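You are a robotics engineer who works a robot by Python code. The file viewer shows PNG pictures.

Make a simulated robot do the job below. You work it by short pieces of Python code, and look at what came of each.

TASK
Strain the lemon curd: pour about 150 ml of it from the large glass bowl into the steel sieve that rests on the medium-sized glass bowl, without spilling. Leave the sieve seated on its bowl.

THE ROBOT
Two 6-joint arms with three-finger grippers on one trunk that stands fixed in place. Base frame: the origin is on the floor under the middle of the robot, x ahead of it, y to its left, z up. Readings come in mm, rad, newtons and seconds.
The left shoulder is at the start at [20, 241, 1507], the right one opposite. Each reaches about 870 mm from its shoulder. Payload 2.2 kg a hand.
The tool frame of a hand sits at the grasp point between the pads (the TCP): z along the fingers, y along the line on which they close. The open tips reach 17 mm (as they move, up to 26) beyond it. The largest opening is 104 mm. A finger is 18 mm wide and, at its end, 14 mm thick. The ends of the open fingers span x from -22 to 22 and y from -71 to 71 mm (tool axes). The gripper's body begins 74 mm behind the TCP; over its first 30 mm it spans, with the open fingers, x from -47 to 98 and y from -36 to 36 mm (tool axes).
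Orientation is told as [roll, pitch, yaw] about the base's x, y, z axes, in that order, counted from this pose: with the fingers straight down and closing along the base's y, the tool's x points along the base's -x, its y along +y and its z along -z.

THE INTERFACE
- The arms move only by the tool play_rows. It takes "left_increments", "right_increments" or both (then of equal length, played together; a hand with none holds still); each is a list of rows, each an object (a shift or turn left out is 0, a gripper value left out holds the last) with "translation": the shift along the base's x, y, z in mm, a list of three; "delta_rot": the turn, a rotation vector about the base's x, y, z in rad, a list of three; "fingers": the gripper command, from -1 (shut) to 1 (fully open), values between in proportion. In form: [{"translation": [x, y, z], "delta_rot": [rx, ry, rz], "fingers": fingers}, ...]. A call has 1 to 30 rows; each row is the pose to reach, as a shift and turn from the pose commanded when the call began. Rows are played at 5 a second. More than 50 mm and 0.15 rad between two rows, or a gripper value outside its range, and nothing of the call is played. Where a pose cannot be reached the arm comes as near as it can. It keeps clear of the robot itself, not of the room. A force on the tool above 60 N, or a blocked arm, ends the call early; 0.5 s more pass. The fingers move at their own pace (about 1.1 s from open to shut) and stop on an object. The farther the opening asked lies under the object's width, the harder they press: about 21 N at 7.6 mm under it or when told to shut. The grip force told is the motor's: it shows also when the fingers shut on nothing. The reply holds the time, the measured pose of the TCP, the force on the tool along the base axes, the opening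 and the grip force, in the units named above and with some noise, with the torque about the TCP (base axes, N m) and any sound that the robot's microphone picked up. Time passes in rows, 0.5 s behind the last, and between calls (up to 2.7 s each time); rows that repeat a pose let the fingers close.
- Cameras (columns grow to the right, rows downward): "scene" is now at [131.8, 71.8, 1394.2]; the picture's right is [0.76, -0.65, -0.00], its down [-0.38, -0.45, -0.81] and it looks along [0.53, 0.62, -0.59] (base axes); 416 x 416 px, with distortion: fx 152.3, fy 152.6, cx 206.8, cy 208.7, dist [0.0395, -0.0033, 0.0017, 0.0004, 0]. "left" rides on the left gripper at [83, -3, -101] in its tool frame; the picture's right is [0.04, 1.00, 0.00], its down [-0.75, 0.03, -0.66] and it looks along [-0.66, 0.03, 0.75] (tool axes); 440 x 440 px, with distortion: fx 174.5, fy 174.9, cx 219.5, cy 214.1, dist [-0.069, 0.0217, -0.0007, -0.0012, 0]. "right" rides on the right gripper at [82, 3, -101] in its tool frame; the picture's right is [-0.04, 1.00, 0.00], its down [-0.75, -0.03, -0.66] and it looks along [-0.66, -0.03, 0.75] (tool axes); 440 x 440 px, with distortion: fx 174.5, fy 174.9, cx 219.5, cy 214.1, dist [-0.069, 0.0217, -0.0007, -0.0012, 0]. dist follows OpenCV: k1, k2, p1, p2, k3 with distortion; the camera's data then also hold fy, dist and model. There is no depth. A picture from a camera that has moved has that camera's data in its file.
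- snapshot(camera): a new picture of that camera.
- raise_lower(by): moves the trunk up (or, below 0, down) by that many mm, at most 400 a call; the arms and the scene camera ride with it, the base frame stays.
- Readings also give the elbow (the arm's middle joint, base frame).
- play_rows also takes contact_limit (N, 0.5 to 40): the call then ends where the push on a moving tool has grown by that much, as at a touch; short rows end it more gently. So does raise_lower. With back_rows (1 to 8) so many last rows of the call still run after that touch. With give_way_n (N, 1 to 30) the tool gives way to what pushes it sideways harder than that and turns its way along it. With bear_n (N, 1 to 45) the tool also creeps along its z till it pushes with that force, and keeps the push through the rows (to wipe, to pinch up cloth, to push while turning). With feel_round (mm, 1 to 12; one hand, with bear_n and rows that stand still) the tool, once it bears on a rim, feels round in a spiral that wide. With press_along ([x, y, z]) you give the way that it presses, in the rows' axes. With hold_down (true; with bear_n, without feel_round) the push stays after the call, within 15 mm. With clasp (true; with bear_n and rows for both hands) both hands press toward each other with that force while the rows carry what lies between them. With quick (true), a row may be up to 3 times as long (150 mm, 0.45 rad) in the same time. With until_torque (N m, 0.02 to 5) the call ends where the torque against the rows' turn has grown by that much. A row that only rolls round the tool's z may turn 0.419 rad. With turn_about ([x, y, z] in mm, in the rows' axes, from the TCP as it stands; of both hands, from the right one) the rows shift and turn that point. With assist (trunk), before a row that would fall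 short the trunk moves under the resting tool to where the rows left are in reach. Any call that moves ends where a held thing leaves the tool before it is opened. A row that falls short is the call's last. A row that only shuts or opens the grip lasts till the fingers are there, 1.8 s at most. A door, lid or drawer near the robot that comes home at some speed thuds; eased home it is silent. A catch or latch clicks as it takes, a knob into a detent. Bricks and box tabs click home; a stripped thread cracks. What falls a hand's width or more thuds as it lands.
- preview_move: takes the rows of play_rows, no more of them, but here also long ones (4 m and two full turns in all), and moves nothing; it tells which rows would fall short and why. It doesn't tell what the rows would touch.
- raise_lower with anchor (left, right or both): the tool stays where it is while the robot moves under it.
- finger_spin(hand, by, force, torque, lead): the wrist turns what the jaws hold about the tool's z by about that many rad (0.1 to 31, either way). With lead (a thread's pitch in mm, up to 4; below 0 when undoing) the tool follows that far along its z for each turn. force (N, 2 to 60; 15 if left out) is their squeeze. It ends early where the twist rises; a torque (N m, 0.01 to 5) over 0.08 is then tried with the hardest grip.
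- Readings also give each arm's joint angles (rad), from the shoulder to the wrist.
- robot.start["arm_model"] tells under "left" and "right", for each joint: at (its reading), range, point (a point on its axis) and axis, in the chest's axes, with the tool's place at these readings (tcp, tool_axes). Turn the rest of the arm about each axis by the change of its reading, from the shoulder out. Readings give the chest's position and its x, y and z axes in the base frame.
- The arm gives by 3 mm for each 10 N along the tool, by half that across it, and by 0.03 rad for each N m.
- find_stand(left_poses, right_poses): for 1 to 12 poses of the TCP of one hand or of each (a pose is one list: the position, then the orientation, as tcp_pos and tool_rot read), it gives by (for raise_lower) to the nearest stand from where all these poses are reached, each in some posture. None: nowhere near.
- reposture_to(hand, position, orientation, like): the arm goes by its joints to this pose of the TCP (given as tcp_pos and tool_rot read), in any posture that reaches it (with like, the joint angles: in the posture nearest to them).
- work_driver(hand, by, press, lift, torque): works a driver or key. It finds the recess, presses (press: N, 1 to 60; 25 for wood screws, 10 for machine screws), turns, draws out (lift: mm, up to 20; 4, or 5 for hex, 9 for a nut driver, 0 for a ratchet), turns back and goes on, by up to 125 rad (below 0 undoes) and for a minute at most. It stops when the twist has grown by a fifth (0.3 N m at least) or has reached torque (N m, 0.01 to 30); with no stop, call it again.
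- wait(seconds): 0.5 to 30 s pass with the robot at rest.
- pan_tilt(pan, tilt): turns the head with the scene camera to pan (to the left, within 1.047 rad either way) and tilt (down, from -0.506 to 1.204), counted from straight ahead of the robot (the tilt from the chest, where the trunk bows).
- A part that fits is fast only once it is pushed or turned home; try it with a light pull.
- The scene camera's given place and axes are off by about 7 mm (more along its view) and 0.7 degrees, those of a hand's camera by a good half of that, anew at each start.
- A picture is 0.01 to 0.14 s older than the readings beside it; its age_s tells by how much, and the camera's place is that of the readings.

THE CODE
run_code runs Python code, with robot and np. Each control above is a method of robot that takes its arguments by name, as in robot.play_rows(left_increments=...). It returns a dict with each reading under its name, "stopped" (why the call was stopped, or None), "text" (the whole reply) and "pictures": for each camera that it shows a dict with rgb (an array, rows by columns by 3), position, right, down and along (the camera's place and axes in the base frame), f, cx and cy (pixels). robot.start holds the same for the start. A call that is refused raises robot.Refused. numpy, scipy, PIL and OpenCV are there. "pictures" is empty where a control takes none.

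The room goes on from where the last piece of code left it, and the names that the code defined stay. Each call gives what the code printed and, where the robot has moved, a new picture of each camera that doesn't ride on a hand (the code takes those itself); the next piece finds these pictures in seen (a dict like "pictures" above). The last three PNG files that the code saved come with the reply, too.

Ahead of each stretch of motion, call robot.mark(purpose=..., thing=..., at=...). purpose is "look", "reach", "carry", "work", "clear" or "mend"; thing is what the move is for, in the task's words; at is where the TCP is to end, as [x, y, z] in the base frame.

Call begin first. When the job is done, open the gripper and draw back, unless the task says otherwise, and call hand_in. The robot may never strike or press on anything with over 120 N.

Request:
begin()

```text
The code runs in /workdir/runs/start0.
time_s: 0.0
left_tcp_pos: [336.2, 420.0, 1281.1]
left_tool_rot: [0.0, -0.001, 0.0]
left_force: [0.4, -0.1, 0.5]
left_ft_torque: [-0.01, 0.01, 0.0]
left_gripper_width: 104.1
left_grasp_force: 0.1
left_joint angles: [-0.246, 1.913, 0.0, 2.168, 1.716, -1.175, 0.611]
left_elbow: [78.8, 567.0, 1609.2]
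right_tcp_pos: [515.4, -241.0, 1117.5]
right_tool_rot: [0.0, 0.001, 0.0]
right_force: [0.2, 0.7, -0.4]
right_ft_torque: [-0.04, -0.01, 0.0]
right_gripper_width: 104.1
right_grasp_force: 0.0
right_joint angles: [0.513, 0.0, 0.0, 1.496, 0.0, -2.009, 0.0]
right_elbow: [215.4, -242.2, 1223.3]
trunk travel left (down, up): [-699.0, 43.0]
chest position: [0.9, -0.1, 1506.9]
chest axes: [[1.0, 0.0, -0.0008], [0.0, 1.0, -0.0002], [0.0008, 0.0002, 1.0]]
head pan, tilt: [0.862, 0.627]
at 0 s; pictures: scene
```

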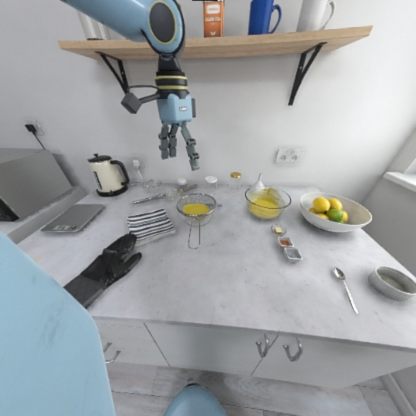

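```python
import cv2, json
from PIL import Image
print({k:v for k,v in robot.start.items() if k not in ('pictures','text')})
def save(p,name,scale=2.5,crop=None):
    im=p['rgb']
    if crop: im=im[crop[1]:crop[3],crop[0]:crop[2]]
    im=cv2.resize(im,None,fx=scale,fy=scale,interpolation=cv2.INTER_CUBIC)
    Image.fromarray(im).save(name)
s0=robot.start['pictures']['scene']
print({k:v for k,v in s0.items() if k!='rgb'})
save(s0,'s0.png',6,(150,150,320,270))
l0=robot.snapshot(camera='left')['pictures']['left']
r0=robot.snapshot(camera='right')['pictures']['right']
print({k:v for k,v in l0.items() if k!='rgb'})
print({k:v for k,v in r0.items() if k!='rgb'})
save(l0,'l0.png');save(r0,'r0.png')
```

```text
{'stopped': None, 'time_s': 0.0, 'left_tcp_pos': [336.2, 420.0, 1281.1], 'left_tool_rot': [0.0, -0.001, 0.0], 'left_force': [0.4, -0.1, 0.5], 'left_ft_torque': [-0.01, 0.01, 0.0], 'left_gripper_width': 104.1, 'left_grasp_force': 0.1, 'left_joint angles': [-0.246, 1.913, 0.0, 2.168, 1.716, -1.175, 0.611], 'left_elbow': [78.8, 567.0, 1609.2], 'right_tcp_pos': [515.4, -241.0, 1117.5], 'right_tool_rot': [0.0, 0.001, 0.0], 'right_force': [0.2, 0.7, -0.4], 'right_ft_torque': [-0.04, -0.01, 0.0], 'right_gripper_width': 104.1, 'right_grasp_force': 0.0, 'right_joint angles': [0.513, 0.0, 0.0, 1.496, 0.0, -2.009, 0.0], 'right_elbow': [215.4, -242.2, 1223.3], 'trunk travel left (down, up)': [-699.0, 43.0], 'chest position': [0.9, -0.1, 1506.9], 'chest axes': [[1.0, 0.0, -0.0008], [0.0, 1.0, -0.0002], [0.0008, 0.0002, 1.0]], 'head pan, tilt': [0.862, 0.627], 'arm_model': {'left': {'at': [-0.24574, 1.91375, 0.0, 2.16752, 1.71496, -1.17548, 0.61069], 'range': [[-1.15192, 2.96706], [-0.40143, 2.56563], [0.0, 0.0], [0.03491, 2.51327], [-2.86234, 2.86234], [-2.00713, 2.00713], [-3.00197,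 3.00197]], 'point': [[19.5, 170.0, 0.3], [19.5, 240.9, 0.3], [27.9, 337.9, 33.9], [77.1, 564.2, 104.9], [172.4, 534.2, 70.0], [335.3, 420.2, -12.8], [335.4, 420.2, -67.8]], 'axis': [[0.0, -1.0, -0.0002], [0.97, 0.0, -0.243], [0.0, 0.0, 0.0], [-0.2289, 0.3363, -0.9135], [-0.7564, 0.5292, 0.3844], [-0.5735, -0.8192, -0.0006], [-0.001, 0.0, 1.0]], 'slides': [False, False, False, False, False, False, False], 'tcp': [335.5, 420.2, -225.0], 'tool_axes': [[-1.0, 0.0, -0.001], [0.0, 1.0, 0.0], [0.001, 0.0, -1.0]]}, 'right': {'at': [0.5133, 0.0, 0.0, 1.49557, 0.0, -2.00835, 0.0], 'range': [[-1.15192, 2.96706], [-0.40143, 2.56563], [0.0, 0.0], [0.03491, 2.51327], [-2.86234, 2.86234], [-2.00713, 2.00713], [-3.00197, 3.00197]], 'point': [[19.5, -170.5, 0.2], [19.5, -241.4, 0.2], [70.1, -241.4, -89.5], [214.6, -241.4, -283.8], [319.3, -241.4, -268.3], [514.4, -241.4, -176.8], [514.4, -241.4, -231.8]], 'axis': [[0.0, -1.0, -0.0002], [-0.871, 0.0001, -0.4913], [0.0, 0.0, 0.0], [0.0, -1.0, -0.0002], [0.9055, -0.0001, 0.4244], [0.0, -1.0, -0.0001], [0.0008, 0.0001, -1.0]], 'slides': [False, False, False, False, False, False, False], 'tcp': [514.6, -241.4, -389.0], 'tool_axes': [[-1.0, 0.0001, -0.0008], [0.0001, 1.0, 0.0001], [0.0008, 0.0001, -1.0]]}}}
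{'position': array([ 131.8,   71.8, 1394.2]), 'right': array([ 7.597e-01, -6.503e-01, -1.000e-04]), 'down': array([-0.3812, -0.4452, -0.8102]), 'along': array([ 0.5268,  0.6156, -0.5861]), 'f': 152.3, 'cx': 206.8, 'cy': 208.7, 'fy': 152.6, 'dist': array([ 0.0395, -0.0033,  0.0017,  0.0004,  0.    ]), 'model': 'radial', 'age_s': 0.037}
{'position': array([ 253.8,  419.3, 1382.5]), 'right': array([-0.0388,  0.9993, -0.    ]), 'down': array([0.7526, 0.0292, 0.6578]), 'along': array([ 0.6574,  0.0255, -0.7532]), 'f': 174.5, 'cx': 219.5, 'cy': 214.1, 'fy': 174.9, 'dist': array([-0.069 ,  0.0217, -0.0007, -0.0012,  0.    ]), 'model': 'radial', 'age_s': 0.05}
{'position': array([ 431.6, -237.7, 1216.8]), 'right': array([ 3.980e-02,  9.992e-01, -3.000e-04]), 'down': array([ 0.7549, -0.0299,  0.6552]), 'along': array([ 0.6547, -0.0263, -0.7555]), 'f': 174.5, 'cx': 219.5, 'cy': 214.1, 'fy': 174.9, 'dist': array([-0.069 ,  0.0217, -0.0007, -0.0012,  0.    ]), 'model': 'radial', 'age_s': 0.032}
at 0 s; pictures: s0.png, l0.png, r0.png
```

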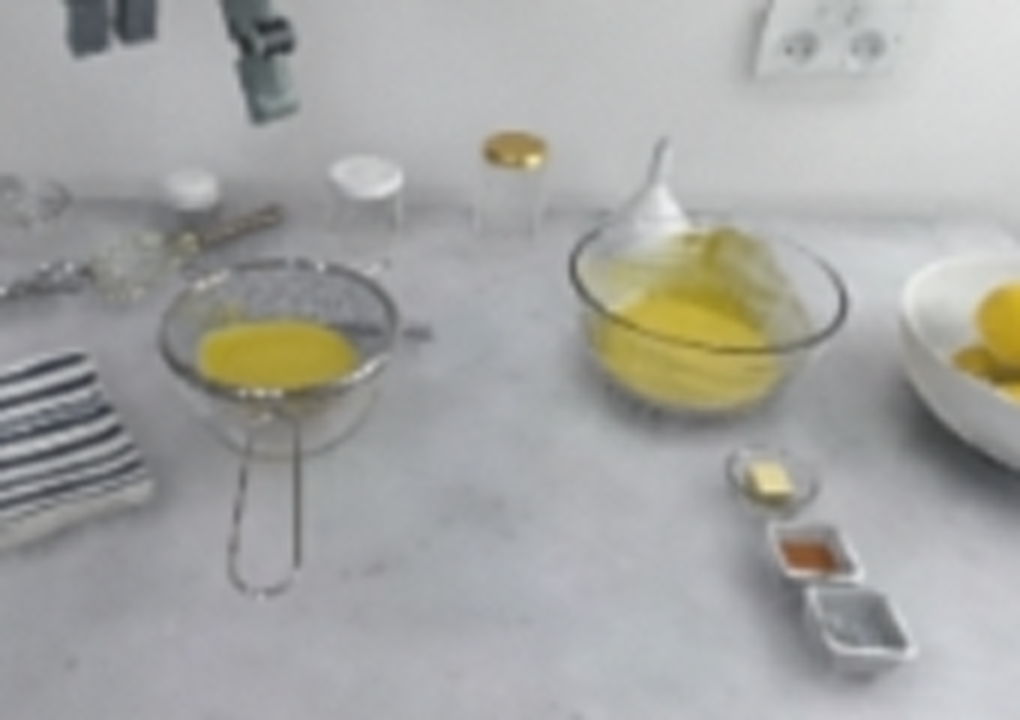

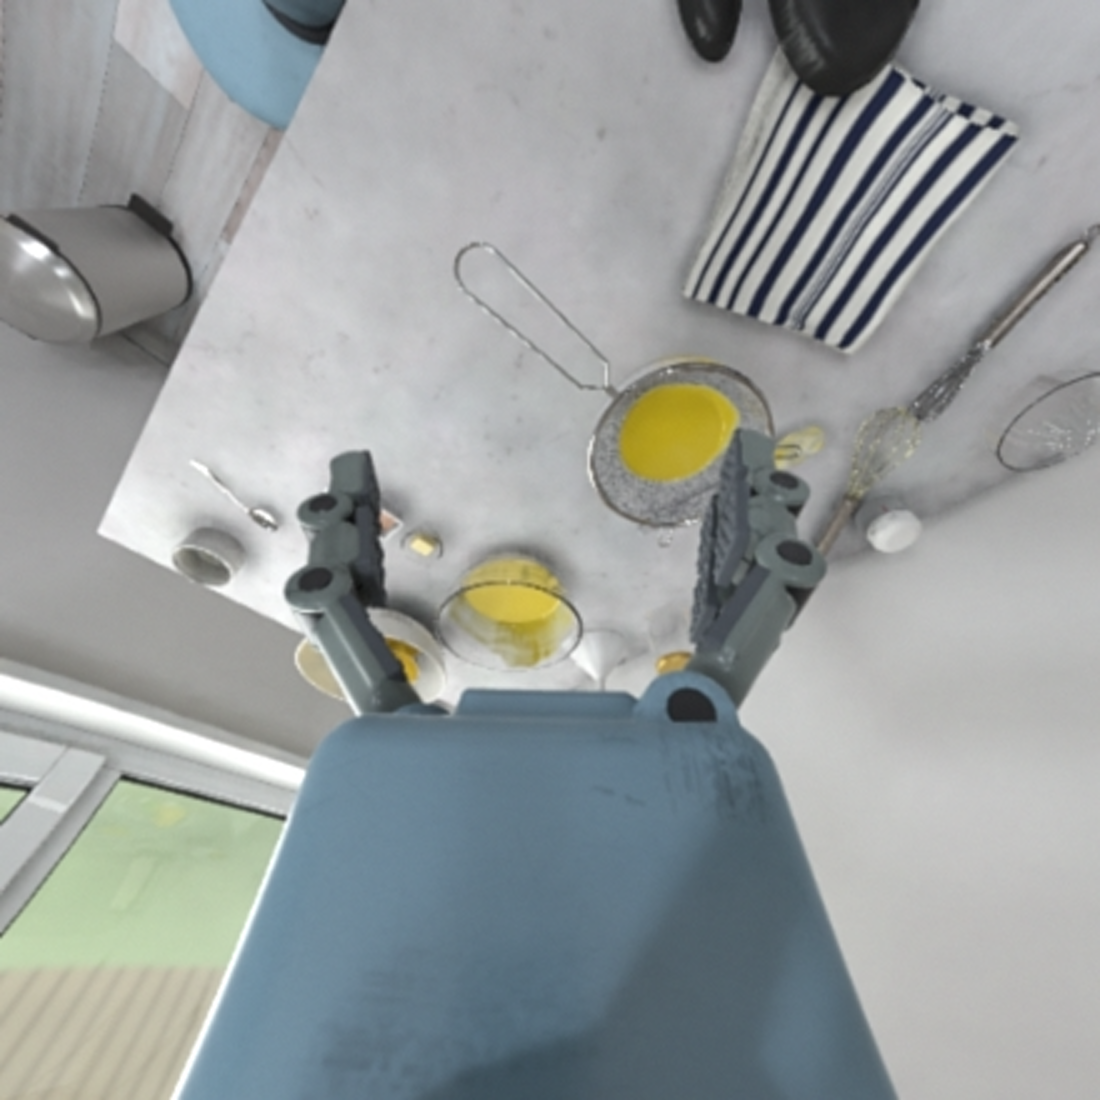

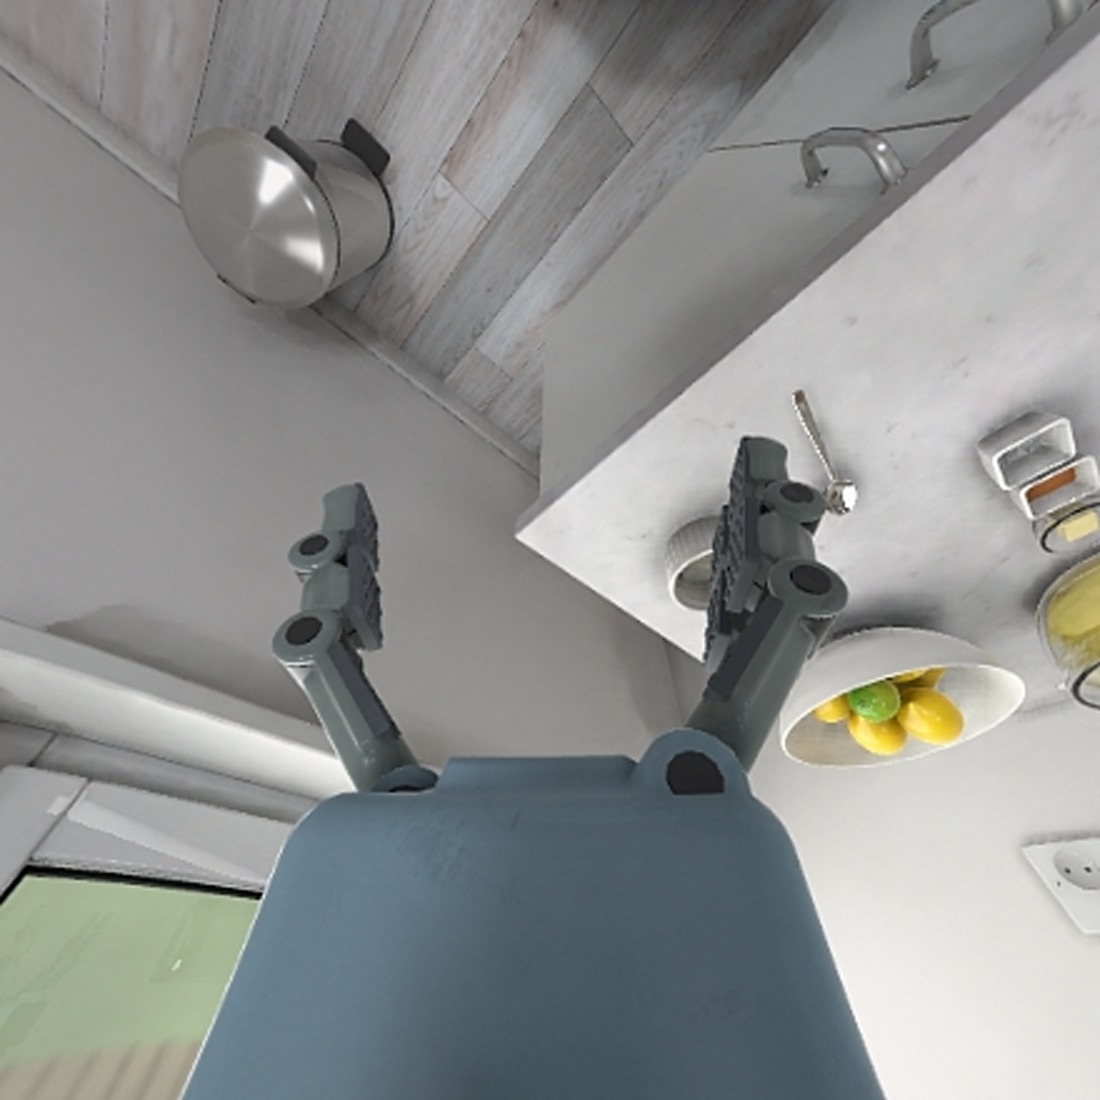

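```python
def snap(cam,n=1):
    ps=[robot.snapshot(camera=cam)['pictures'][cam] for i in range(n)]
    p=dict(ps[0]); 
    p['rgb']=np.clip(np.mean([q['rgb'].astype(float) for q in ps],0)+.5,0,255).astype(np.uint8)
    for k in ('position','right','down','along'):
        p[k]=np.mean([q[k] for q in ps],0)
    return p
S0=snap('scene',6);L0=snap('left',6);R0=snap('right',4)
save(S0,'a.png',16,(235,175,300,230))
save(S0,'b.png',16,(165,183,230,255))
save(L0,'c.png',7,(160,130,340,280))
print(S0['position'],L0['position'],L0['along'])
```

```text
[ 131.8   71.8 1394.2] [ 253.8  419.3 1382.5] [ 0.6574  0.0255 -0.7532]
at 0 s; pictures: a.png, b.png, c.png
```

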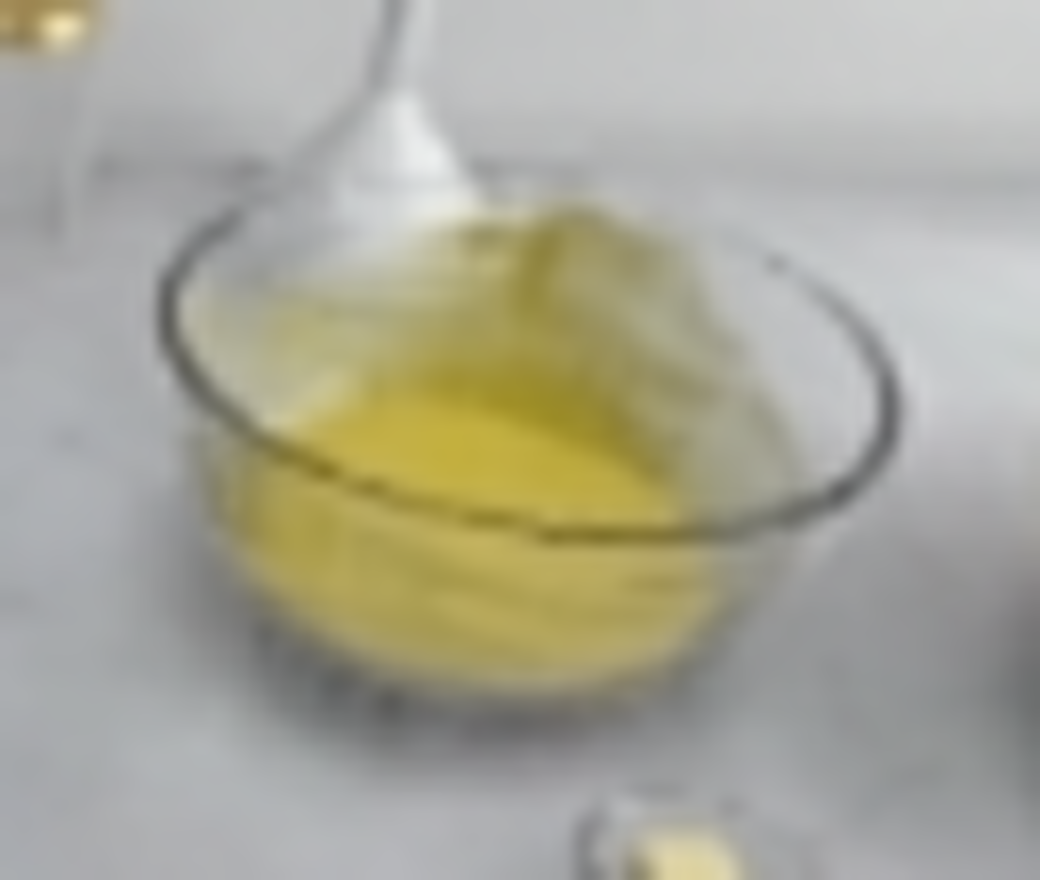

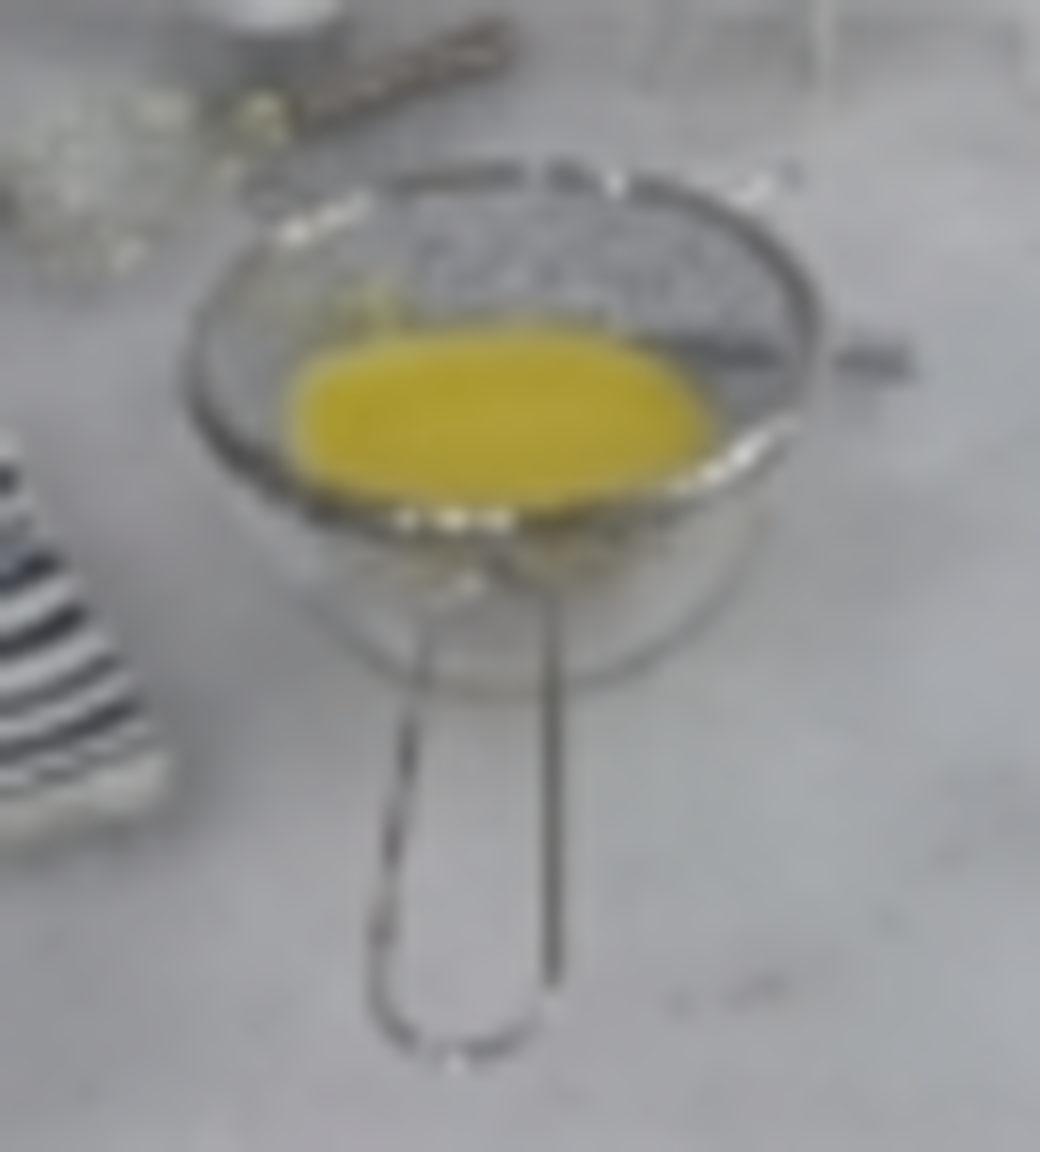

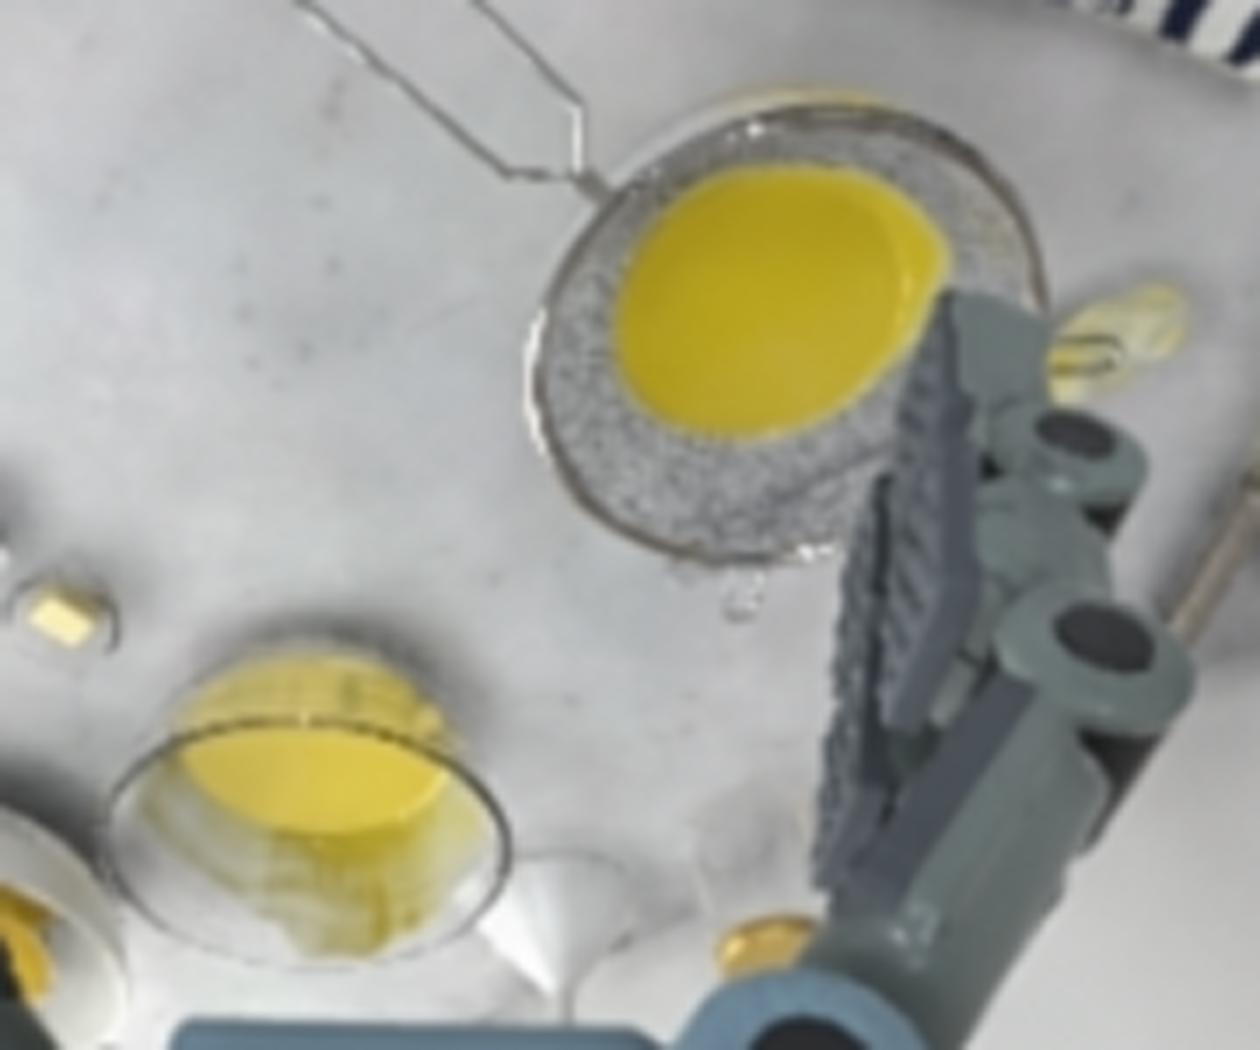

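```python
from scipy.optimize import least_squares
from scipy.spatial.transform import Rotation as Rot
def KD(p): return np.array([[p['f'],0,p['cx']],[0,p['fy'],p['cy']],[0,0,1.]]),np.array(p['dist'],float)
def RM(p): return np.array([p['right'],p['down'],p['along']])
def rays(p,uv):
    K,D=KD(p); uv=np.array(uv,float).reshape(-1,1,2)
    n=cv2.undistortPointsIter(uv,K,D,None,None,(3,100,1e-9)).reshape(-1,2)
    d=np.c_[n,np.ones(len(n))]@RM(p)
    return d/np.linalg.norm(d,axis=1)[:,None]
def proj(p,X):
    K,D=KD(p); Xc=(np.array(X,float).reshape(-1,3)-p['position'])@RM(p).T
    return cv2.projectPoints(Xc,np.zeros(3),np.zeros(3),K,D)[0].reshape(-1,2)
def onz(p,uv,z):
    d=rays(p,uv); t=(z-p['position'][2])/d[:,2]
    return p['position']+d*t[:,None]
def tri(*obs):
    A=np.zeros((3,3));b=np.zeros(3)
    for p,uv in obs:
        d=rays(p,uv)[0];M=np.eye(3)-np.outer(d,d);A+=M;b+=M@p['position']
    X=np.linalg.solve(A,b)
    return X.round(1),[ (proj(p,X)[0]-np.array(uv).ravel()).round(1) for p,uv in obs]
def uc(pts,s,o=(0,0)): return (np.array(pts,float)+.5)/s-.5+np.array(o)
def circ(c,r,n=360):
    a=np.linspace(0,2*np.pi,n,endpoint=False); return np.c_[c[0]+r*np.cos(a),c[1]+r*np.sin(a),np.full(n,c[2])]
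def sd(poly,pts):
    poly=poly.astype(np.float32).reshape(-1,1,2)
    return np.array([cv2.pointPolygonTest(poly,(float(u),float(v)),True) for u,v in pts])
def fitc(obs,x0):
    f=lambda x:np.concatenate([sd(proj(p,circ(x[:3],x[3])),uv) for p,uv in obs])
    r=least_squares(f,x0,diff_step=1e-3); return r.x.round(1),np.sqrt(np.mean(r.fun**2)).round(2)
bS=uc([(168,310),(190,260),(230,220),(185,370),(240,425),(320,467),(420,503),(550,533),(680,537),(780,520),(850,485),(890,410),(865,335),(780,263)],16,(235,175))
bL=uc([(108,830),(135,778),(190,738),(260,722),(340,720),(410,737),(470,778),(505,850),(485,900),(135,900),(200,942),(320,965)],7,(160,130))
print('big rim',fitc([(S0,bS),(L0,bL)],[700,350,1000,90]))
sS=uc([(195,380),(215,310),(300,230),(420,183),(510,172),(620,182),(720,215),(790,280),(812,340),(790,420),(700,485),(570,525),(450,530),(330,510),(240,460)],16,(165,183))
sL=uc([(535,380),(555,290),(610,200),(690,138),(760,113),(830,108),(920,122),(990,170),(1030,240),(1043,300),(550,460),(600,520),(680,555),(750,562),(820,552)],7,(160,130))
print('sieve rim',fitc([(S0,sS),(L0,sL)],[450,500,1000,80]))
print('handle end',tri((S0,uc([(455,1058)],16,(165,183))),(L0,uc([(463,250)],2.5))))
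print('butter',tri((S0,uc([(768,478)],6,(150,150))),(L0,uc([(60,620)],7,(160,130))),(R0,uc([(1080,527)],2.5))))
print('spoon end',tri((S0,[(357,313)]),(L0,uc([(192,462)],2.5)),(R0,uc([(798,392)],2.5))))
print('counter corner',tri((L0,uc([(98,530)],2.5)),(R0,uc([(516,537)],2.5))))
print('gold lid',tri((S0,uc([(516,148)],6,(150,150))),(L0,uc([(775,950)],7,(160,130)))))
print('white lid',tri((S0,uc([(191,186)],6,(150,150))),(L0,uc([(895,532)],2.5))))
print('towel corner',tri((S0,uc([(152,490)],6,(150,150))),(L0,uc([(685,294)],2.5))))
print('towel corner',tri((S0,uc([(84,350)],6,(150,150))),(L0,uc([(850,353)],2.5))))
cS=uc([(290,435),(350,402),(430,392),(520,410),(600,448),(670,500)],16,(235,175))
cL=uc([(182,760),(210,798),(260,824),(330,833),(390,822),(435,795)],7,(160,130))
print('curd',fitc([(S0,cS),(L0,cL)],[700,350,950,70]))
save(S0,'a.png',2.6)
```

```text
big rim (array([785.9, 379.9, 992.4, 105.8]), np.float64(0.94))
sieve rim (array([480.2, 562.4, 990.1,  93.9]), np.float64(0.6))
handle end (array([309. , 353.7, 992.7]), [array([-1. ,  0.4]), array([-0.5,  1.9])])
butter (array([693.6, 247.9, 919. ]), [array([-0.4,  0.4]), array([-0.2,  1.7]), array([-0.2, -1.7])])
spoon end (array([571.2, -51.5, 895.6]), [array([-2.5,  0.1]), array([-1.1,  1.1]), array([-0.7,  0.4])])
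counter corner (array([ 714.9, -283.2,  881.2]), [array([0. , 1.4]), array([-0.1, -2.3])])
gold lid (array([ 858.5,  645.9, 1000.3]), [array([-0.5,  0.7]), array([-0.2,  1.3])])
white lid (array([626.3, 925.2, 930.7]), [array([-0.5,  0.2]), array([-0.6,  0.9])])
towel corner (array([351.5, 561.3, 891.5]), [array([-0.6,  0.2]), array([-0.6,  1.1])])
towel corner (array([398.3, 760.7, 895. ]), [array([-0.5,  0.1]), array([-0.8,  1. ])])
curd (array([776.3, 379.9, 930.5,  72.5]), np.float64(0.85))
at 0 s; pictures: a.png
```

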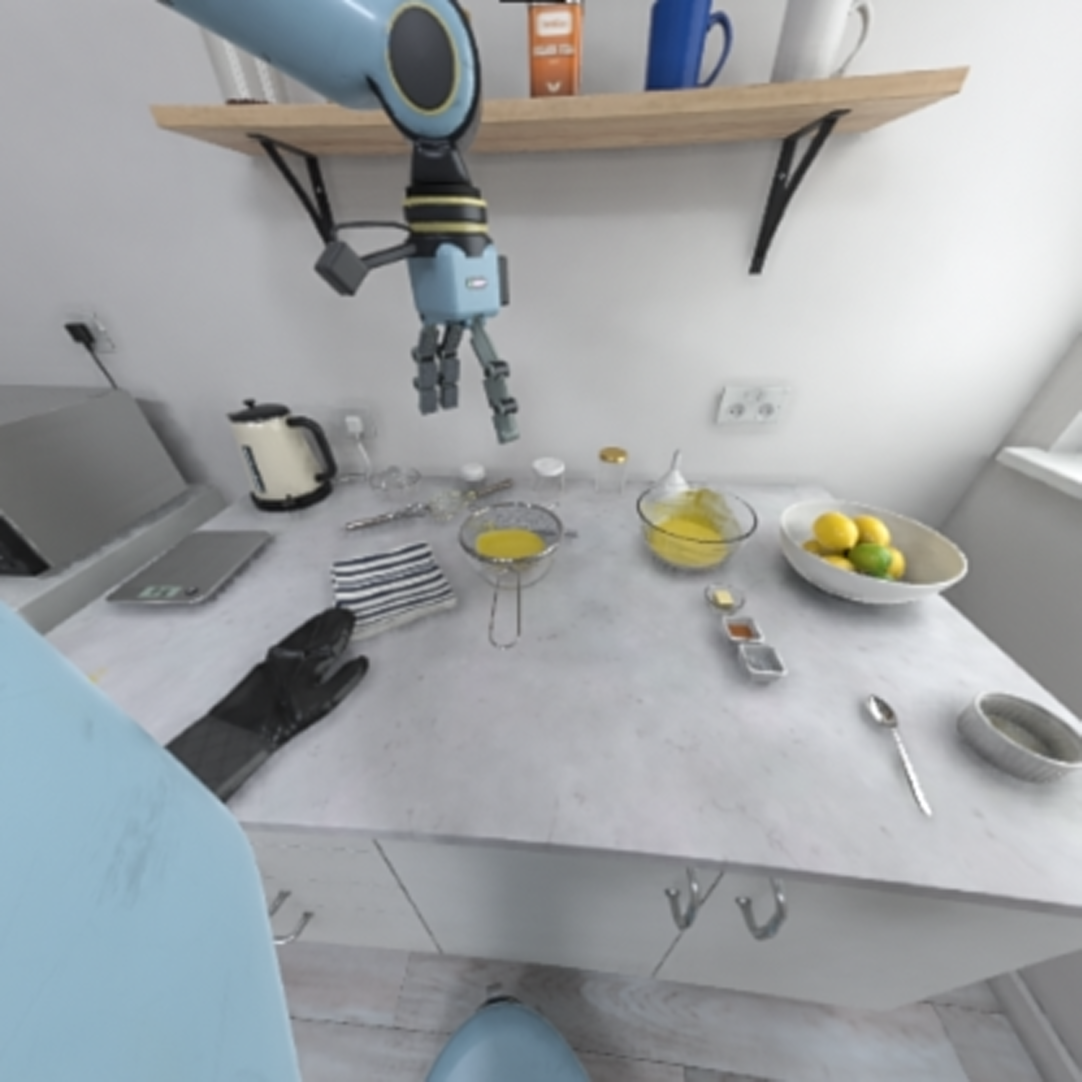

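```python
AM=robot.start['arm_model']['left']
def fk(q,chest=np.array([0.9,-0.1,1506.9]),full=False):
    R=np.eye(3);t=np.zeros(3);pts=[]
    for i in range(7):
        ax=np.array(AM['axis'][i]);p=np.array(AM['point'][i])
        pts.append(R@p+t+chest)
        if np.linalg.norm(ax)<.5: continue
        Ri=Rot.from_rotvec(ax/np.linalg.norm(ax)*(q[i]-AM['at'][i])).as_matrix()
        t=R@(p-Ri@p)+t;R=R@Ri
    P=R@np.array(AM['tcp'])+t+chest;T=R@np.array(AM['tool_axes']).T
    return (P,T,np.array(pts)) if full else (P,T)
rng=np.array(AM['range']);idx=[0,1,3,4,5,6]
def ik(P,T,q0,chest):
    def f(x):
        q=np.zeros(7);q[idx]=x;p,t=fk(q,chest)
        return np.r_[p-P,200*Rot.from_matrix(t@T.T).as_rotvec()]
    r=least_squares(f,np.clip(np.array(q0)[idx],rng[idx,0]+1e-3,rng[idx,1]-1e-3),bounds=(rng[idx,0],rng[idx,1]))
    q=np.zeros(7);q[idx]=r.x;return q,np.linalg.norm(r.fun)
T0=np.diag([-1.,1,-1])
def T_of(rpy): return Rot.from_euler('xyz',rpy).as_matrix()@T0
def rpy_of(T): return Rot.from_matrix(T@T0.T).as_euler('xyz')
def Tg(az,lean,flip=False):
    # az: direction from the grip to the bowl's middle; lean: fingers lean toward az
    d=np.array([np.cos(az),np.sin(az),0]);z=np.array([0,0,1.])
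    tz=d*np.sin(lean)-z*np.cos(lean);ty=d*np.cos(lean)+z*np.sin(lean)
    if flip: ty=-ty
    return np.c_[np.cross(ty,tz),ty,tz]
q0=np.array(robot.start['left_joint angles']);rad=np.radians
np.set_printoptions(suppress=True,precision=3,linewidth=160)
B=np.array([783,380,990.]);SV=np.array([480,562,990.])
for dz in (-100,-170,-250,-320):
  ch=np.array([0.9,-0.1,1506.9+dz])
  for az in (10,30,50,70,90):
    d=np.array([np.cos(rad(az)),np.sin(rad(az)),0])
    q,e=ik(B-97*d-[0,0,25],Tg(rad(az),rad(17)),q0,ch)
    print(dz,az,q,round(e,1),fk(q,ch,True)[2][3].round())
print('edge',onz(S0,uc([(245,822),(560,845),(800,873),(1075,903)],2.6),890))
print('back',onz(S0,uc([(400,478),(640,482),(820,485)],2.6),890))
d=np.array([np.cos(rad(40)),np.sin(rad(40)),0])
print(robot.find_stand(left_poses=[list(B-97*d-[0,0,25])+list(rpy_of(Tg(rad(40),rad(17))))])['text'])
save(S0,'a.png',10,(140,100,220,180))
```

```text
-100 10 [-1.152  2.566  0.     1.489  1.299  0.216 -0.125] 167.6 [ 296.  428. 1497.]
-100 30 [-1.152  2.566  0.     1.513  1.452  0.231  0.045] 195.6 [ 296.  428. 1497.]
-100 50 [-1.152  2.566  0.     1.565 -1.214 -0.253  3.002] 231.8 [ 296.  428. 1497.]
-100 70 [-1.152  2.566  0.     1.484  1.335  0.268  0.843] 266.9 [ 296.  428. 1497.]
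-100 90 [-1.152  2.566  0.     1.44   1.16   0.29   1.381] 299.6 [ 296.  428. 1497.]
-170 10 [-1.152  2.566  0.     1.397  1.041  0.306  0.15 ] 139.9 [ 296.  428. 1427.]
-170 30 [-1.138  2.566  0.     1.443  1.2    0.293  0.311] 173.1 [ 295.  428. 1430.]
-170 50 [-1.117  2.566  0.     1.467  1.23   0.286  0.612] 211.1 [ 293.  428. 1436.]
-170 70 [-1.114  2.566  0.     1.445  1.14   0.305  1.05 ] 248.6 [ 292.  428. 1437.]
-170 90 [-1.126  2.566  0.     1.385  0.999  0.351  1.56 ] 281.8 [ 293.  428. 1434.]
-250 10 [-1.014  2.566  0.     1.425  0.671  0.308  0.526] 125.6 [ 281.  428. 1384.]
-250 30 [-0.979  2.566  0.     1.503  0.814  0.246  0.701] 159.5 [ 276.  428. 1393.]
-250 50 [-0.966  2.566  0.     1.523  0.879  0.24   0.966] 197.8 [ 274.  428. 1396.]
-250 70 [-0.97   2.566  0.     1.496  0.837  0.272  1.357] 235.8 [ 275.  428. 1395.]
-250 90 [-0.991  2.566  0.     1.43   0.75   0.334  1.811] 269.3 [ 278.  428. 1389.]
-320 10 [-0.876  2.566  0.     1.457  0.343  0.338  0.859] 119.3 [ 261.  428. 1348.]
-320 30 [-0.844  2.566  0.     1.535  0.418  0.262  1.104] 153.2 [ 256.  428. 1356.]
-320 50 [-0.836  2.566  0.     1.554  0.501  0.247  1.352] 191.6 [ 254.  428. 1358.]
-320 70 [-0.848  2.566  0.     1.524  0.535  0.28   1.666] 229.7 [ 256.  428. 1355.]
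-320 90 [-0.876  2.566  0.     1.455  0.527  0.348  2.039] 263.3 [ 261.  428. 1348.]
edge [[   9.886  418.749  890.   ]
 [ 252.508  178.387  890.   ]
 [ 420.432    9.781  890.   ]
 [ 595.111 -157.413  890.   ]]
back [[ 493.617 1090.485  890.   ]
 [ 984.724  638.584  890.   ]
 [1328.621  315.941  890.   ]]
by: -400.0
at 0 s; pictures: scene, a.png
```

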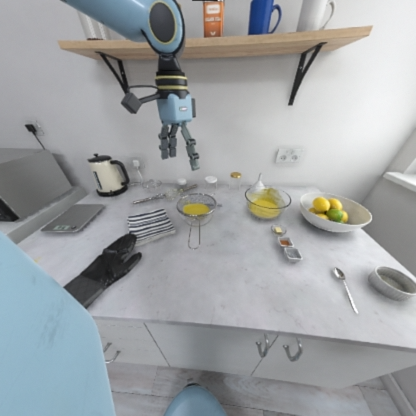

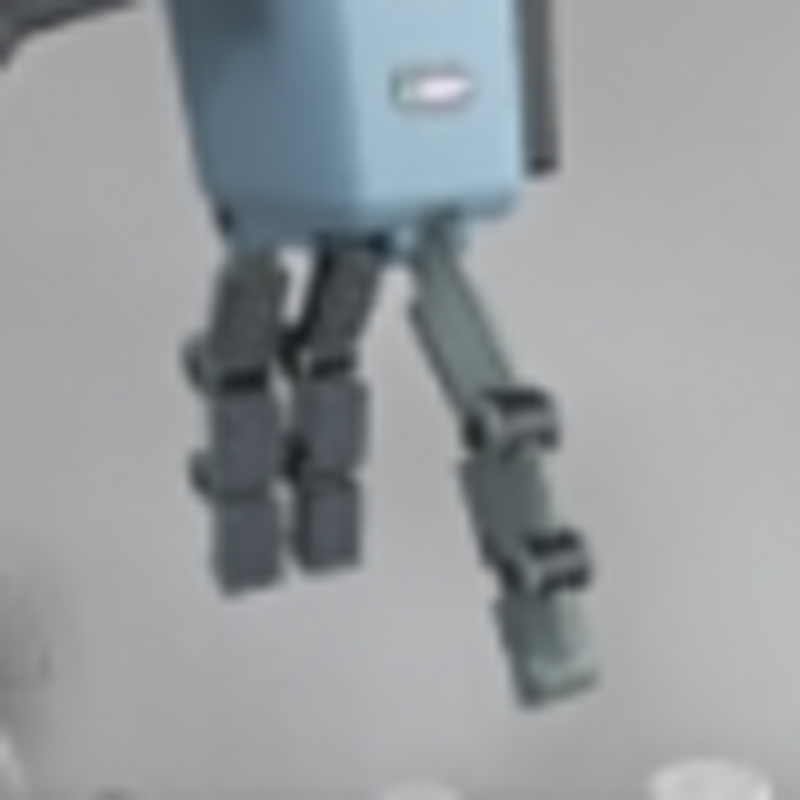

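```python
def rv(v): return Rot.from_rotvec(v).as_matrix()
P00,T00,pts0=fk(np.zeros(7),np.zeros(3),True);print(P00,T00,pts0)
def axes_at(q):
    R=np.eye(3);out=[]
    for i in range(7):
        ax=np.array(AM['axis'][i]);out.append(R@ax)
        if np.linalg.norm(ax)>.5: R=R@rv(ax/np.linalg.norm(ax)*(q[i]-AM['at'][i]))
    return np.array(out)
AX0=axes_at(np.zeros(7));print(AX0)
es=np.linspace(-0.3,2.9,400);Ws=np.array([fk([0,0,0,e,0,0,0],np.zeros(3),True)[2][5]-pts0[1] for e in es]);Ds=np.linalg.norm(Ws,axis=1)
print(np.c_[es,Ds][::20])
```

```text
[  19.838  240.939 -871.958] [[-1.  0.  0.]
 [ 0.  1. -0.]
 [-0. -0. -1.]] [[  19.5    170.       0.3  ]
 [  19.503  240.9      0.3  ]
 [  19.515  240.9   -102.697]
 [  50.053  240.922 -342.99 ]
 [  19.714  240.952 -444.379]
 [  19.776  240.927 -659.758]
 [  19.834  240.949 -714.758]]
[[ 0. -1. -0.]
 [ 1. -0.  0.]
 [ 0.  0.  0.]
 [-0. -1. -0.]
 [-0. -0.  1.]
 [-0. -1.  0.]
 [-0.  0.  1.]]
[[ -0.3   643.571]
 [ -0.14  654.212]
 [  0.021 660.655]
 [  0.181 662.858]
 [  0.342 660.806]
 [  0.502 654.513]
 [  0.662 644.02 ]
 [  0.823 629.393]
 [  0.983 610.729]
 [  1.144 588.146]
 [  1.304 561.793]
 [  1.464 531.839]
 [  1.625 498.48 ]
 [  1.785 461.931]
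 [  1.946 422.434]
 [  2.106 380.247]
 [  2.266 335.652]
 [  2.427 288.953]
 [  2.587 240.48 ]
 [  2.748 190.61 ]]
at 0 s; pictures: none, as the robot has not moved
```

```python
wrap=lambda a:(a+np.pi)%(2*np.pi)-np.pi
mk=es>0.19
def ikall(P,T,chest,CR=np.eye(3)):
    P=CR.T@(np.array(P)-chest);T=CR.T@T
    W=P-212.2*T[:,2]-pts0[1];D=np.linalg.norm(W)
    if D>662.5: return []
    e=np.interp(-D,-Ds[mk],es[mk]);w=np.array([np.interp(e,es,Ws[:,k]) for k in range(3)])
    s=W[1]/(-w[2])
    if abs(s)>1: return []
    out=[]
    for q1 in (np.arcsin(s),wrap(np.pi-np.arcsin(s))):
        w1=rv([q1,0,0])@w
        qa=wrap(np.arctan2(W[2],W[0])-np.arctan2(w1[2],w1[0]))
        R=rv([0,-qa,0])@rv([q1,0,0])@rv([0,-e,0])
        a,b,c=Rot.from_matrix(R.T@T@T0.T).as_euler('ZYZ')
        for (a_,b_,c_) in ((a,b,c),(wrap(a+np.pi),-b,wrap(c+np.pi))):
            q=np.array([qa,q1,0,e,a_,-b_,c_]);m=np.min(np.minimum(q-rng[:,0],rng[:,1]-q)[idx])
            out.append((q,m))
    return out
CH0=np.array([0.9,-0.1,1506.9])
for q,m in ikall(robot.start['left_tcp_pos'],T0,CH0): print(q,round(m,2))
def dirv(a): return np.array([np.cos(rad(a)),np.sin(rad(a)),0])
for dz in (-170,-260):
  for az in (0,20,40,60):
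    for q,m in ikall(B-97*dirv(az)-[0,0,25],Tg(rad(az),rad(17)),CH0+[0,0,dz]):
        if m>-.1: print('grip',dz,az,q,round(m,2))
def pourpose(azg,azp,tilt,lip,lean=17,R=104,rg=97,dg=25):
    # azg: heading of grip->middle; azp: heading of the pour
    T=Tg(rad(azg),rad(lean));rel=-rg*dirv(azg)-[0,0,dg]-R*dirv(azp)
    Q=rv(dirv(azp+90)*rad(tilt));return lip+Q@rel,Q@T
for dz in (-170,):
 for azg,azp in ((90,90),(110,110),(130,130),(150,150),(90,135),(60,150)):
  for tilt in (0,30,50,70):
    P,T=pourpose(azg,azp,tilt,SV-30*dirv(azp)+[0,0,130-tilt*1.2])
    print(dz,azg,azp,tilt,P.round(),[(q.round(2).tolist(),round(m,2)) for q,m in ikall(P,T,CH0+[0,0,dz]) if m>-.3])
```

```text
[ 0.16   1.228  0.     2.168  1.374 -1.895  0.592] 0.11
[ 0.16   1.228  0.     2.168 -1.767  1.895 -2.549] 0.11
[-0.248  1.914  0.     2.168  1.714 -1.174  0.611] 0.35
[-0.248  1.914  0.     2.168 -1.427  1.174 -2.53 ] 0.35
grip -170 0 [ 0.959  0.231  0.     0.686  0.186 -1.365 -1.753] 0.63
grip -170 0 [ 0.959  0.231  0.     0.686 -2.956  1.365  1.389] -0.09
grip -170 20 [ 0.966  0.14   0.     0.691  0.009 -1.374 -1.326] 0.54
grip -260 0 [ 1.012  0.246  0.     0.869  0.185 -1.599 -1.729] 0.41
grip -260 0 [ 1.012  0.246  0.     0.869 -2.956  1.599  1.413] -0.09
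grip -260 20 [ 1.019  0.149  0.     0.872  0.01  -1.608 -1.336] 0.4
grip -260 40 [ 1.146  0.06   0.     0.627 -0.152 -1.535 -0.937] 0.46
-170 90 90 0 [ 480.  331. 1095.] []
-170 90 90 30 [ 480.  345. 1163.] [([-0.64, 2.67, 0.0, 1.68, 2.94, -0.84, -0.14], np.float64(-0.11)), ([-0.64, 2.67, 0.0, 1.68, -0.21, 0.84, 3.0], np.float64(-0.11))]
-170 90 90 50 [ 480.  384. 1198.] [([0.82, 0.7, 0.0, 1.48, 1.39, -2.21, 0.41], np.float64(-0.21)), ([0.82, 0.7, 0.0, 1.48, -1.75, 2.21, -2.73], np.float64(-0.21)), ([-0.65, 2.44, 0.0, 1.48, 3.13, -1.13, -0.39], np.float64(-0.27)), ([-0.65, 2.44, 0.0, 1.48, -0.01, 1.13, 2.75], np.float64(0.12))]
-170 90 90 70 [ 480.  440. 1216.] [([0.86, 0.82, 0.0, 1.14, 1.68, -2.15, 0.26], np.float64(-0.14)), ([0.86, 0.82, 0.0, 1.14, -1.46, 2.15, -2.88], np.float64(-0.14)), ([-0.83, 2.32, 0.0, 1.14, -2.89, -1.53, -0.6], np.float64(-0.03)), ([-0.83, 2.32, 0.0, 1.14, 0.25, 1.53, 2.54], np.float64(0.24))]
-170 110 110 0 [ 559.  345. 1095.] [([0.88, 0.1, 0.0, 1.3, -0.28, -2.24, 0.1], np.float64(-0.23)), ([0.88, 0.1, 0.0, 1.3, 2.86, 2.24, -3.04], np.float64(-0.23))]
-170 110 110 30 [ 554.  358. 1163.] [([0.92, 0.39, 0.0, 1.41, 0.61, -2.26, 0.45], np.float64(-0.25)), ([0.92, 0.39, 0.0, 1.41, -2.53, 2.26, -2.69], np.float64(-0.25)), ([-0.8, 2.75, 0.0, 1.41, 3.09, -0.89, 0.09], np.float64(-0.22)), ([-0.8, 2.75, 0.0, 1.41, -0.06, 0.89, -3.05], np.float64(-0.18))]
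-170 110 110 50 [ 541.  394. 1198.] [([0.88, 0.65, 0.0, 1.37, 1.19, -2.06, 0.57], np.float64(-0.06)), ([0.88, 0.65, 0.0, 1.37, -1.96, 2.06, -2.57], np.float64(-0.06)), ([-0.72, 2.49, 0.0, 1.37, -3.02, -1.0, -0.17], np.float64(-0.16)), ([-0.72, 2.49, 0.0, 1.37, 0.12, 1.0, 2.97], np.float64(0.03))]
-170 110 110 70 [ 522.  447. 1216.] [([0.78, 0.87, 0.0, 1.23, 1.66, -1.85, 0.47], np.float64(0.16)), ([0.78, 0.87, 0.0, 1.23, -1.48, 1.85, -2.68], np.float64(0.16)), ([-0.75, 2.27, 0.0, 1.23, -2.83, -1.24, -0.39], np.float64(0.03)), ([-0.75, 2.27, 0.0, 1.23, 0.31, 1.24, 2.75], np.float64(0.25))]
-170 130 130 0 [ 628.  385. 1095.] [([1.28, 0.15, 0.0, 0.47, -0.22, -1.9, 0.49], np.float64(0.1)), ([1.28, 0.15, 0.0, 0.47, 2.92, 1.9, -2.65], np.float64(-0.06))]
-170 130 130 30 [ 619.  396. 1163.] [([1.09, 0.37, 0.0, 1.06, 0.43, -2.05, 0.6], np.float64(-0.04)), ([1.09, 0.37, 0.0, 1.06, -2.71, 2.05, -2.54], np.float64(-0.04)), ([-0.98, 2.77, 0.0, 1.06, -3.14, -0.99, 0.37], np.float64(-0.27)), ([-0.98, 2.77, 0.0, 1.06, 0.01, 0.99, -2.77], np.float64(-0.2))]
-170 130 130 50 [ 595.  425. 1198.] [([0.95, 0.62, 0.0, 1.25, 0.99, -1.91, 0.74], np.float64(0.1)), ([0.95, 0.62, 0.0, 1.25, -2.15, 1.91, -2.41], np.float64(0.1)), ([-0.8, 2.52, 0.0, 1.25, -2.95, -0.88, 0.09], np.float64(-0.09)), ([-0.8, 2.52, 0.0, 1.25, 0.19, 0.88, -3.05], np.float64(-0.05))]
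-170 130 130 70 [ 559.  468. 1216.] [([0.71, 0.92, 0.0, 1.32, 1.57, -1.57, 0.7], np.float64(0.43)), ([0.71, 0.92, 0.0, 1.32, -1.57, 1.57, -2.44], np.float64(0.43)), ([-0.68, 2.23, 0.0, 1.32, -2.81, -0.91, -0.2], np.float64(0.05)), ([-0.68, 2.23, 0.0, 1.32, 0.33, 0.91, 2.95], np.float64(0.06))]
-170 150 150 0 [ 680.  446. 1095.] []
-170 150 150 30 [ 668.  454. 1163.] [([1.34, 0.39, 0.0, 0.56, 0.27, -1.76, 0.75], np.float64(0.25)), ([1.34, 0.39, 0.0, 0.56, -2.87, 1.76, -2.39], np.float64(-0.01)), ([-1.23, 2.75, 0.0, 0.56, -3.09, -1.19, 0.66], np.float64(-0.23)), ([-1.23, 2.75, 0.0, 0.56, 0.05, 1.19, -2.49], np.float64(-0.19))]
-170 150 150 50 [ 634.  473. 1198.] [([1.02, 0.61, 0.0, 1.12, 0.8, -1.76, 0.91], np.float64(0.25)), ([1.02, 0.61, 0.0, 1.12, -2.34, 1.76, -2.23], np.float64(0.25)), ([-0.87, 2.53, 0.0, 1.12, -2.97, -0.77, 0.4], np.float64(-0.11)), ([-0.87, 2.53, 0.0, 1.12, 0.17, 0.77, -2.75], np.float64(0.03))]
-170 150 150 70 [ 586.  501. 1216.] [([0.65, 0.95, 0.0, 1.41, 1.4, -1.35, 0.99], np.float64(0.66)), ([0.65, 0.95, 0.0, 1.41, -1.74, 1.35, -2.15], np.float64(0.66)), ([-0.61, 2.19, 0.0, 1.41, -2.85, -0.57, 0.03], np.float64(0.01)), ([-0.61, 2.19, 0.0, 1.41, 0.29, 0.57, -3.11], np.float64(-0.11))]
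-170 90 135 0 [ 575.  370. 1095.] [([0.87, 0.15, 0.0, 1.32, -0.24, -2.14, -0.24], np.float64(-0.13)), ([0.87, 0.15, 0.0, 1.32, 2.91, 2.14, 2.9], np.float64(-0.13))]
-170 90 135 30 [ 567.  378. 1149.] [([0.76, 0.44, 0.0, 1.64, 0.53, -2.02, 0.13], np.float64(-0.02)), ([0.76, 0.44, 0.0, 1.64, -2.61, 2.02, -3.01], np.float64(-0.02)), ([-0.72, 2.7, 0.0, 1.64, 2.79, -0.42, -0.0], np.float64(-0.13)), ([-0.72, 2.7, 0.0, 1.64, -0.35, 0.42, 3.14], np.float64(-0.14))]
-170 90 135 50 [ 545.  400. 1176.] [([0.55, 0.81, 0.0, 1.8, 1.09, -1.59, 0.36], np.float64(0.42)), ([0.55, 0.81, 0.0, 1.8, -2.05, 1.59, -2.78], np.float64(0.23)), ([-0.53, 2.33, 0.0, 1.8, 2.82, -0.27, -0.24], np.float64(0.04)), ([-0.53, 2.33, 0.0, 1.8, -0.32, 0.27, 2.9], np.float64(0.1))]
-170 90 135 70 [ 511.  434. 1190.] []
-170 60 150 0 [ 548.  411. 1095.] [([0.72, 0.32, 0.0, 1.57, 0.01, -2.11, -0.7], np.float64(-0.11)), ([0.72, 0.32, 0.0, 1.57, -3.13, 2.11, 2.44], np.float64(-0.26)), ([-0.88, 2.83, 0.0, 1.57, 2.36, -0.6, -0.15], np.float64(-0.26)), ([-0.88, 2.83, 0.0, 1.57, -0.78, 0.6, 2.99], np.float64(-0.26))]
-170 60 150 30 [ 546.  412. 1114.] [([0.47, 0.64, 0.0, 1.86, 0.63, -1.68, -0.27], np.float64(0.33)), ([0.47, 0.64, 0.0, 1.86, -2.52, 1.68, 2.87], np.float64(0.13)), ([-0.7, 2.5, 0.0, 1.86, 1.17, -0.19, 0.9], np.float64(0.07)), ([-0.7, 2.5, 0.0, 1.86, -1.97, 0.19, -2.24], np.float64(0.07))]
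-170 60 150 50 [ 532.  420. 1124.] [([0.13, 1.01, 0.0, 2.0, 0.88, -1.03, 0.02], np.float64(0.52)), ([0.13, 1.01, 0.0, 2.0, -2.26, 1.03, -3.12], np.float64(-0.12)), ([-0.61, 2.14, 0.0, 2.0, -0.03, -0.3, 1.84], np.float64(0.43)), ([-0.61, 2.14, 0.0, 2.0, 3.11, 0.3, -1.3], np.float64(-0.25))]
-170 60 150 70 [ 509.  433. 1125.] []
at 0 s; pictures: none, as the robot has not moved
```

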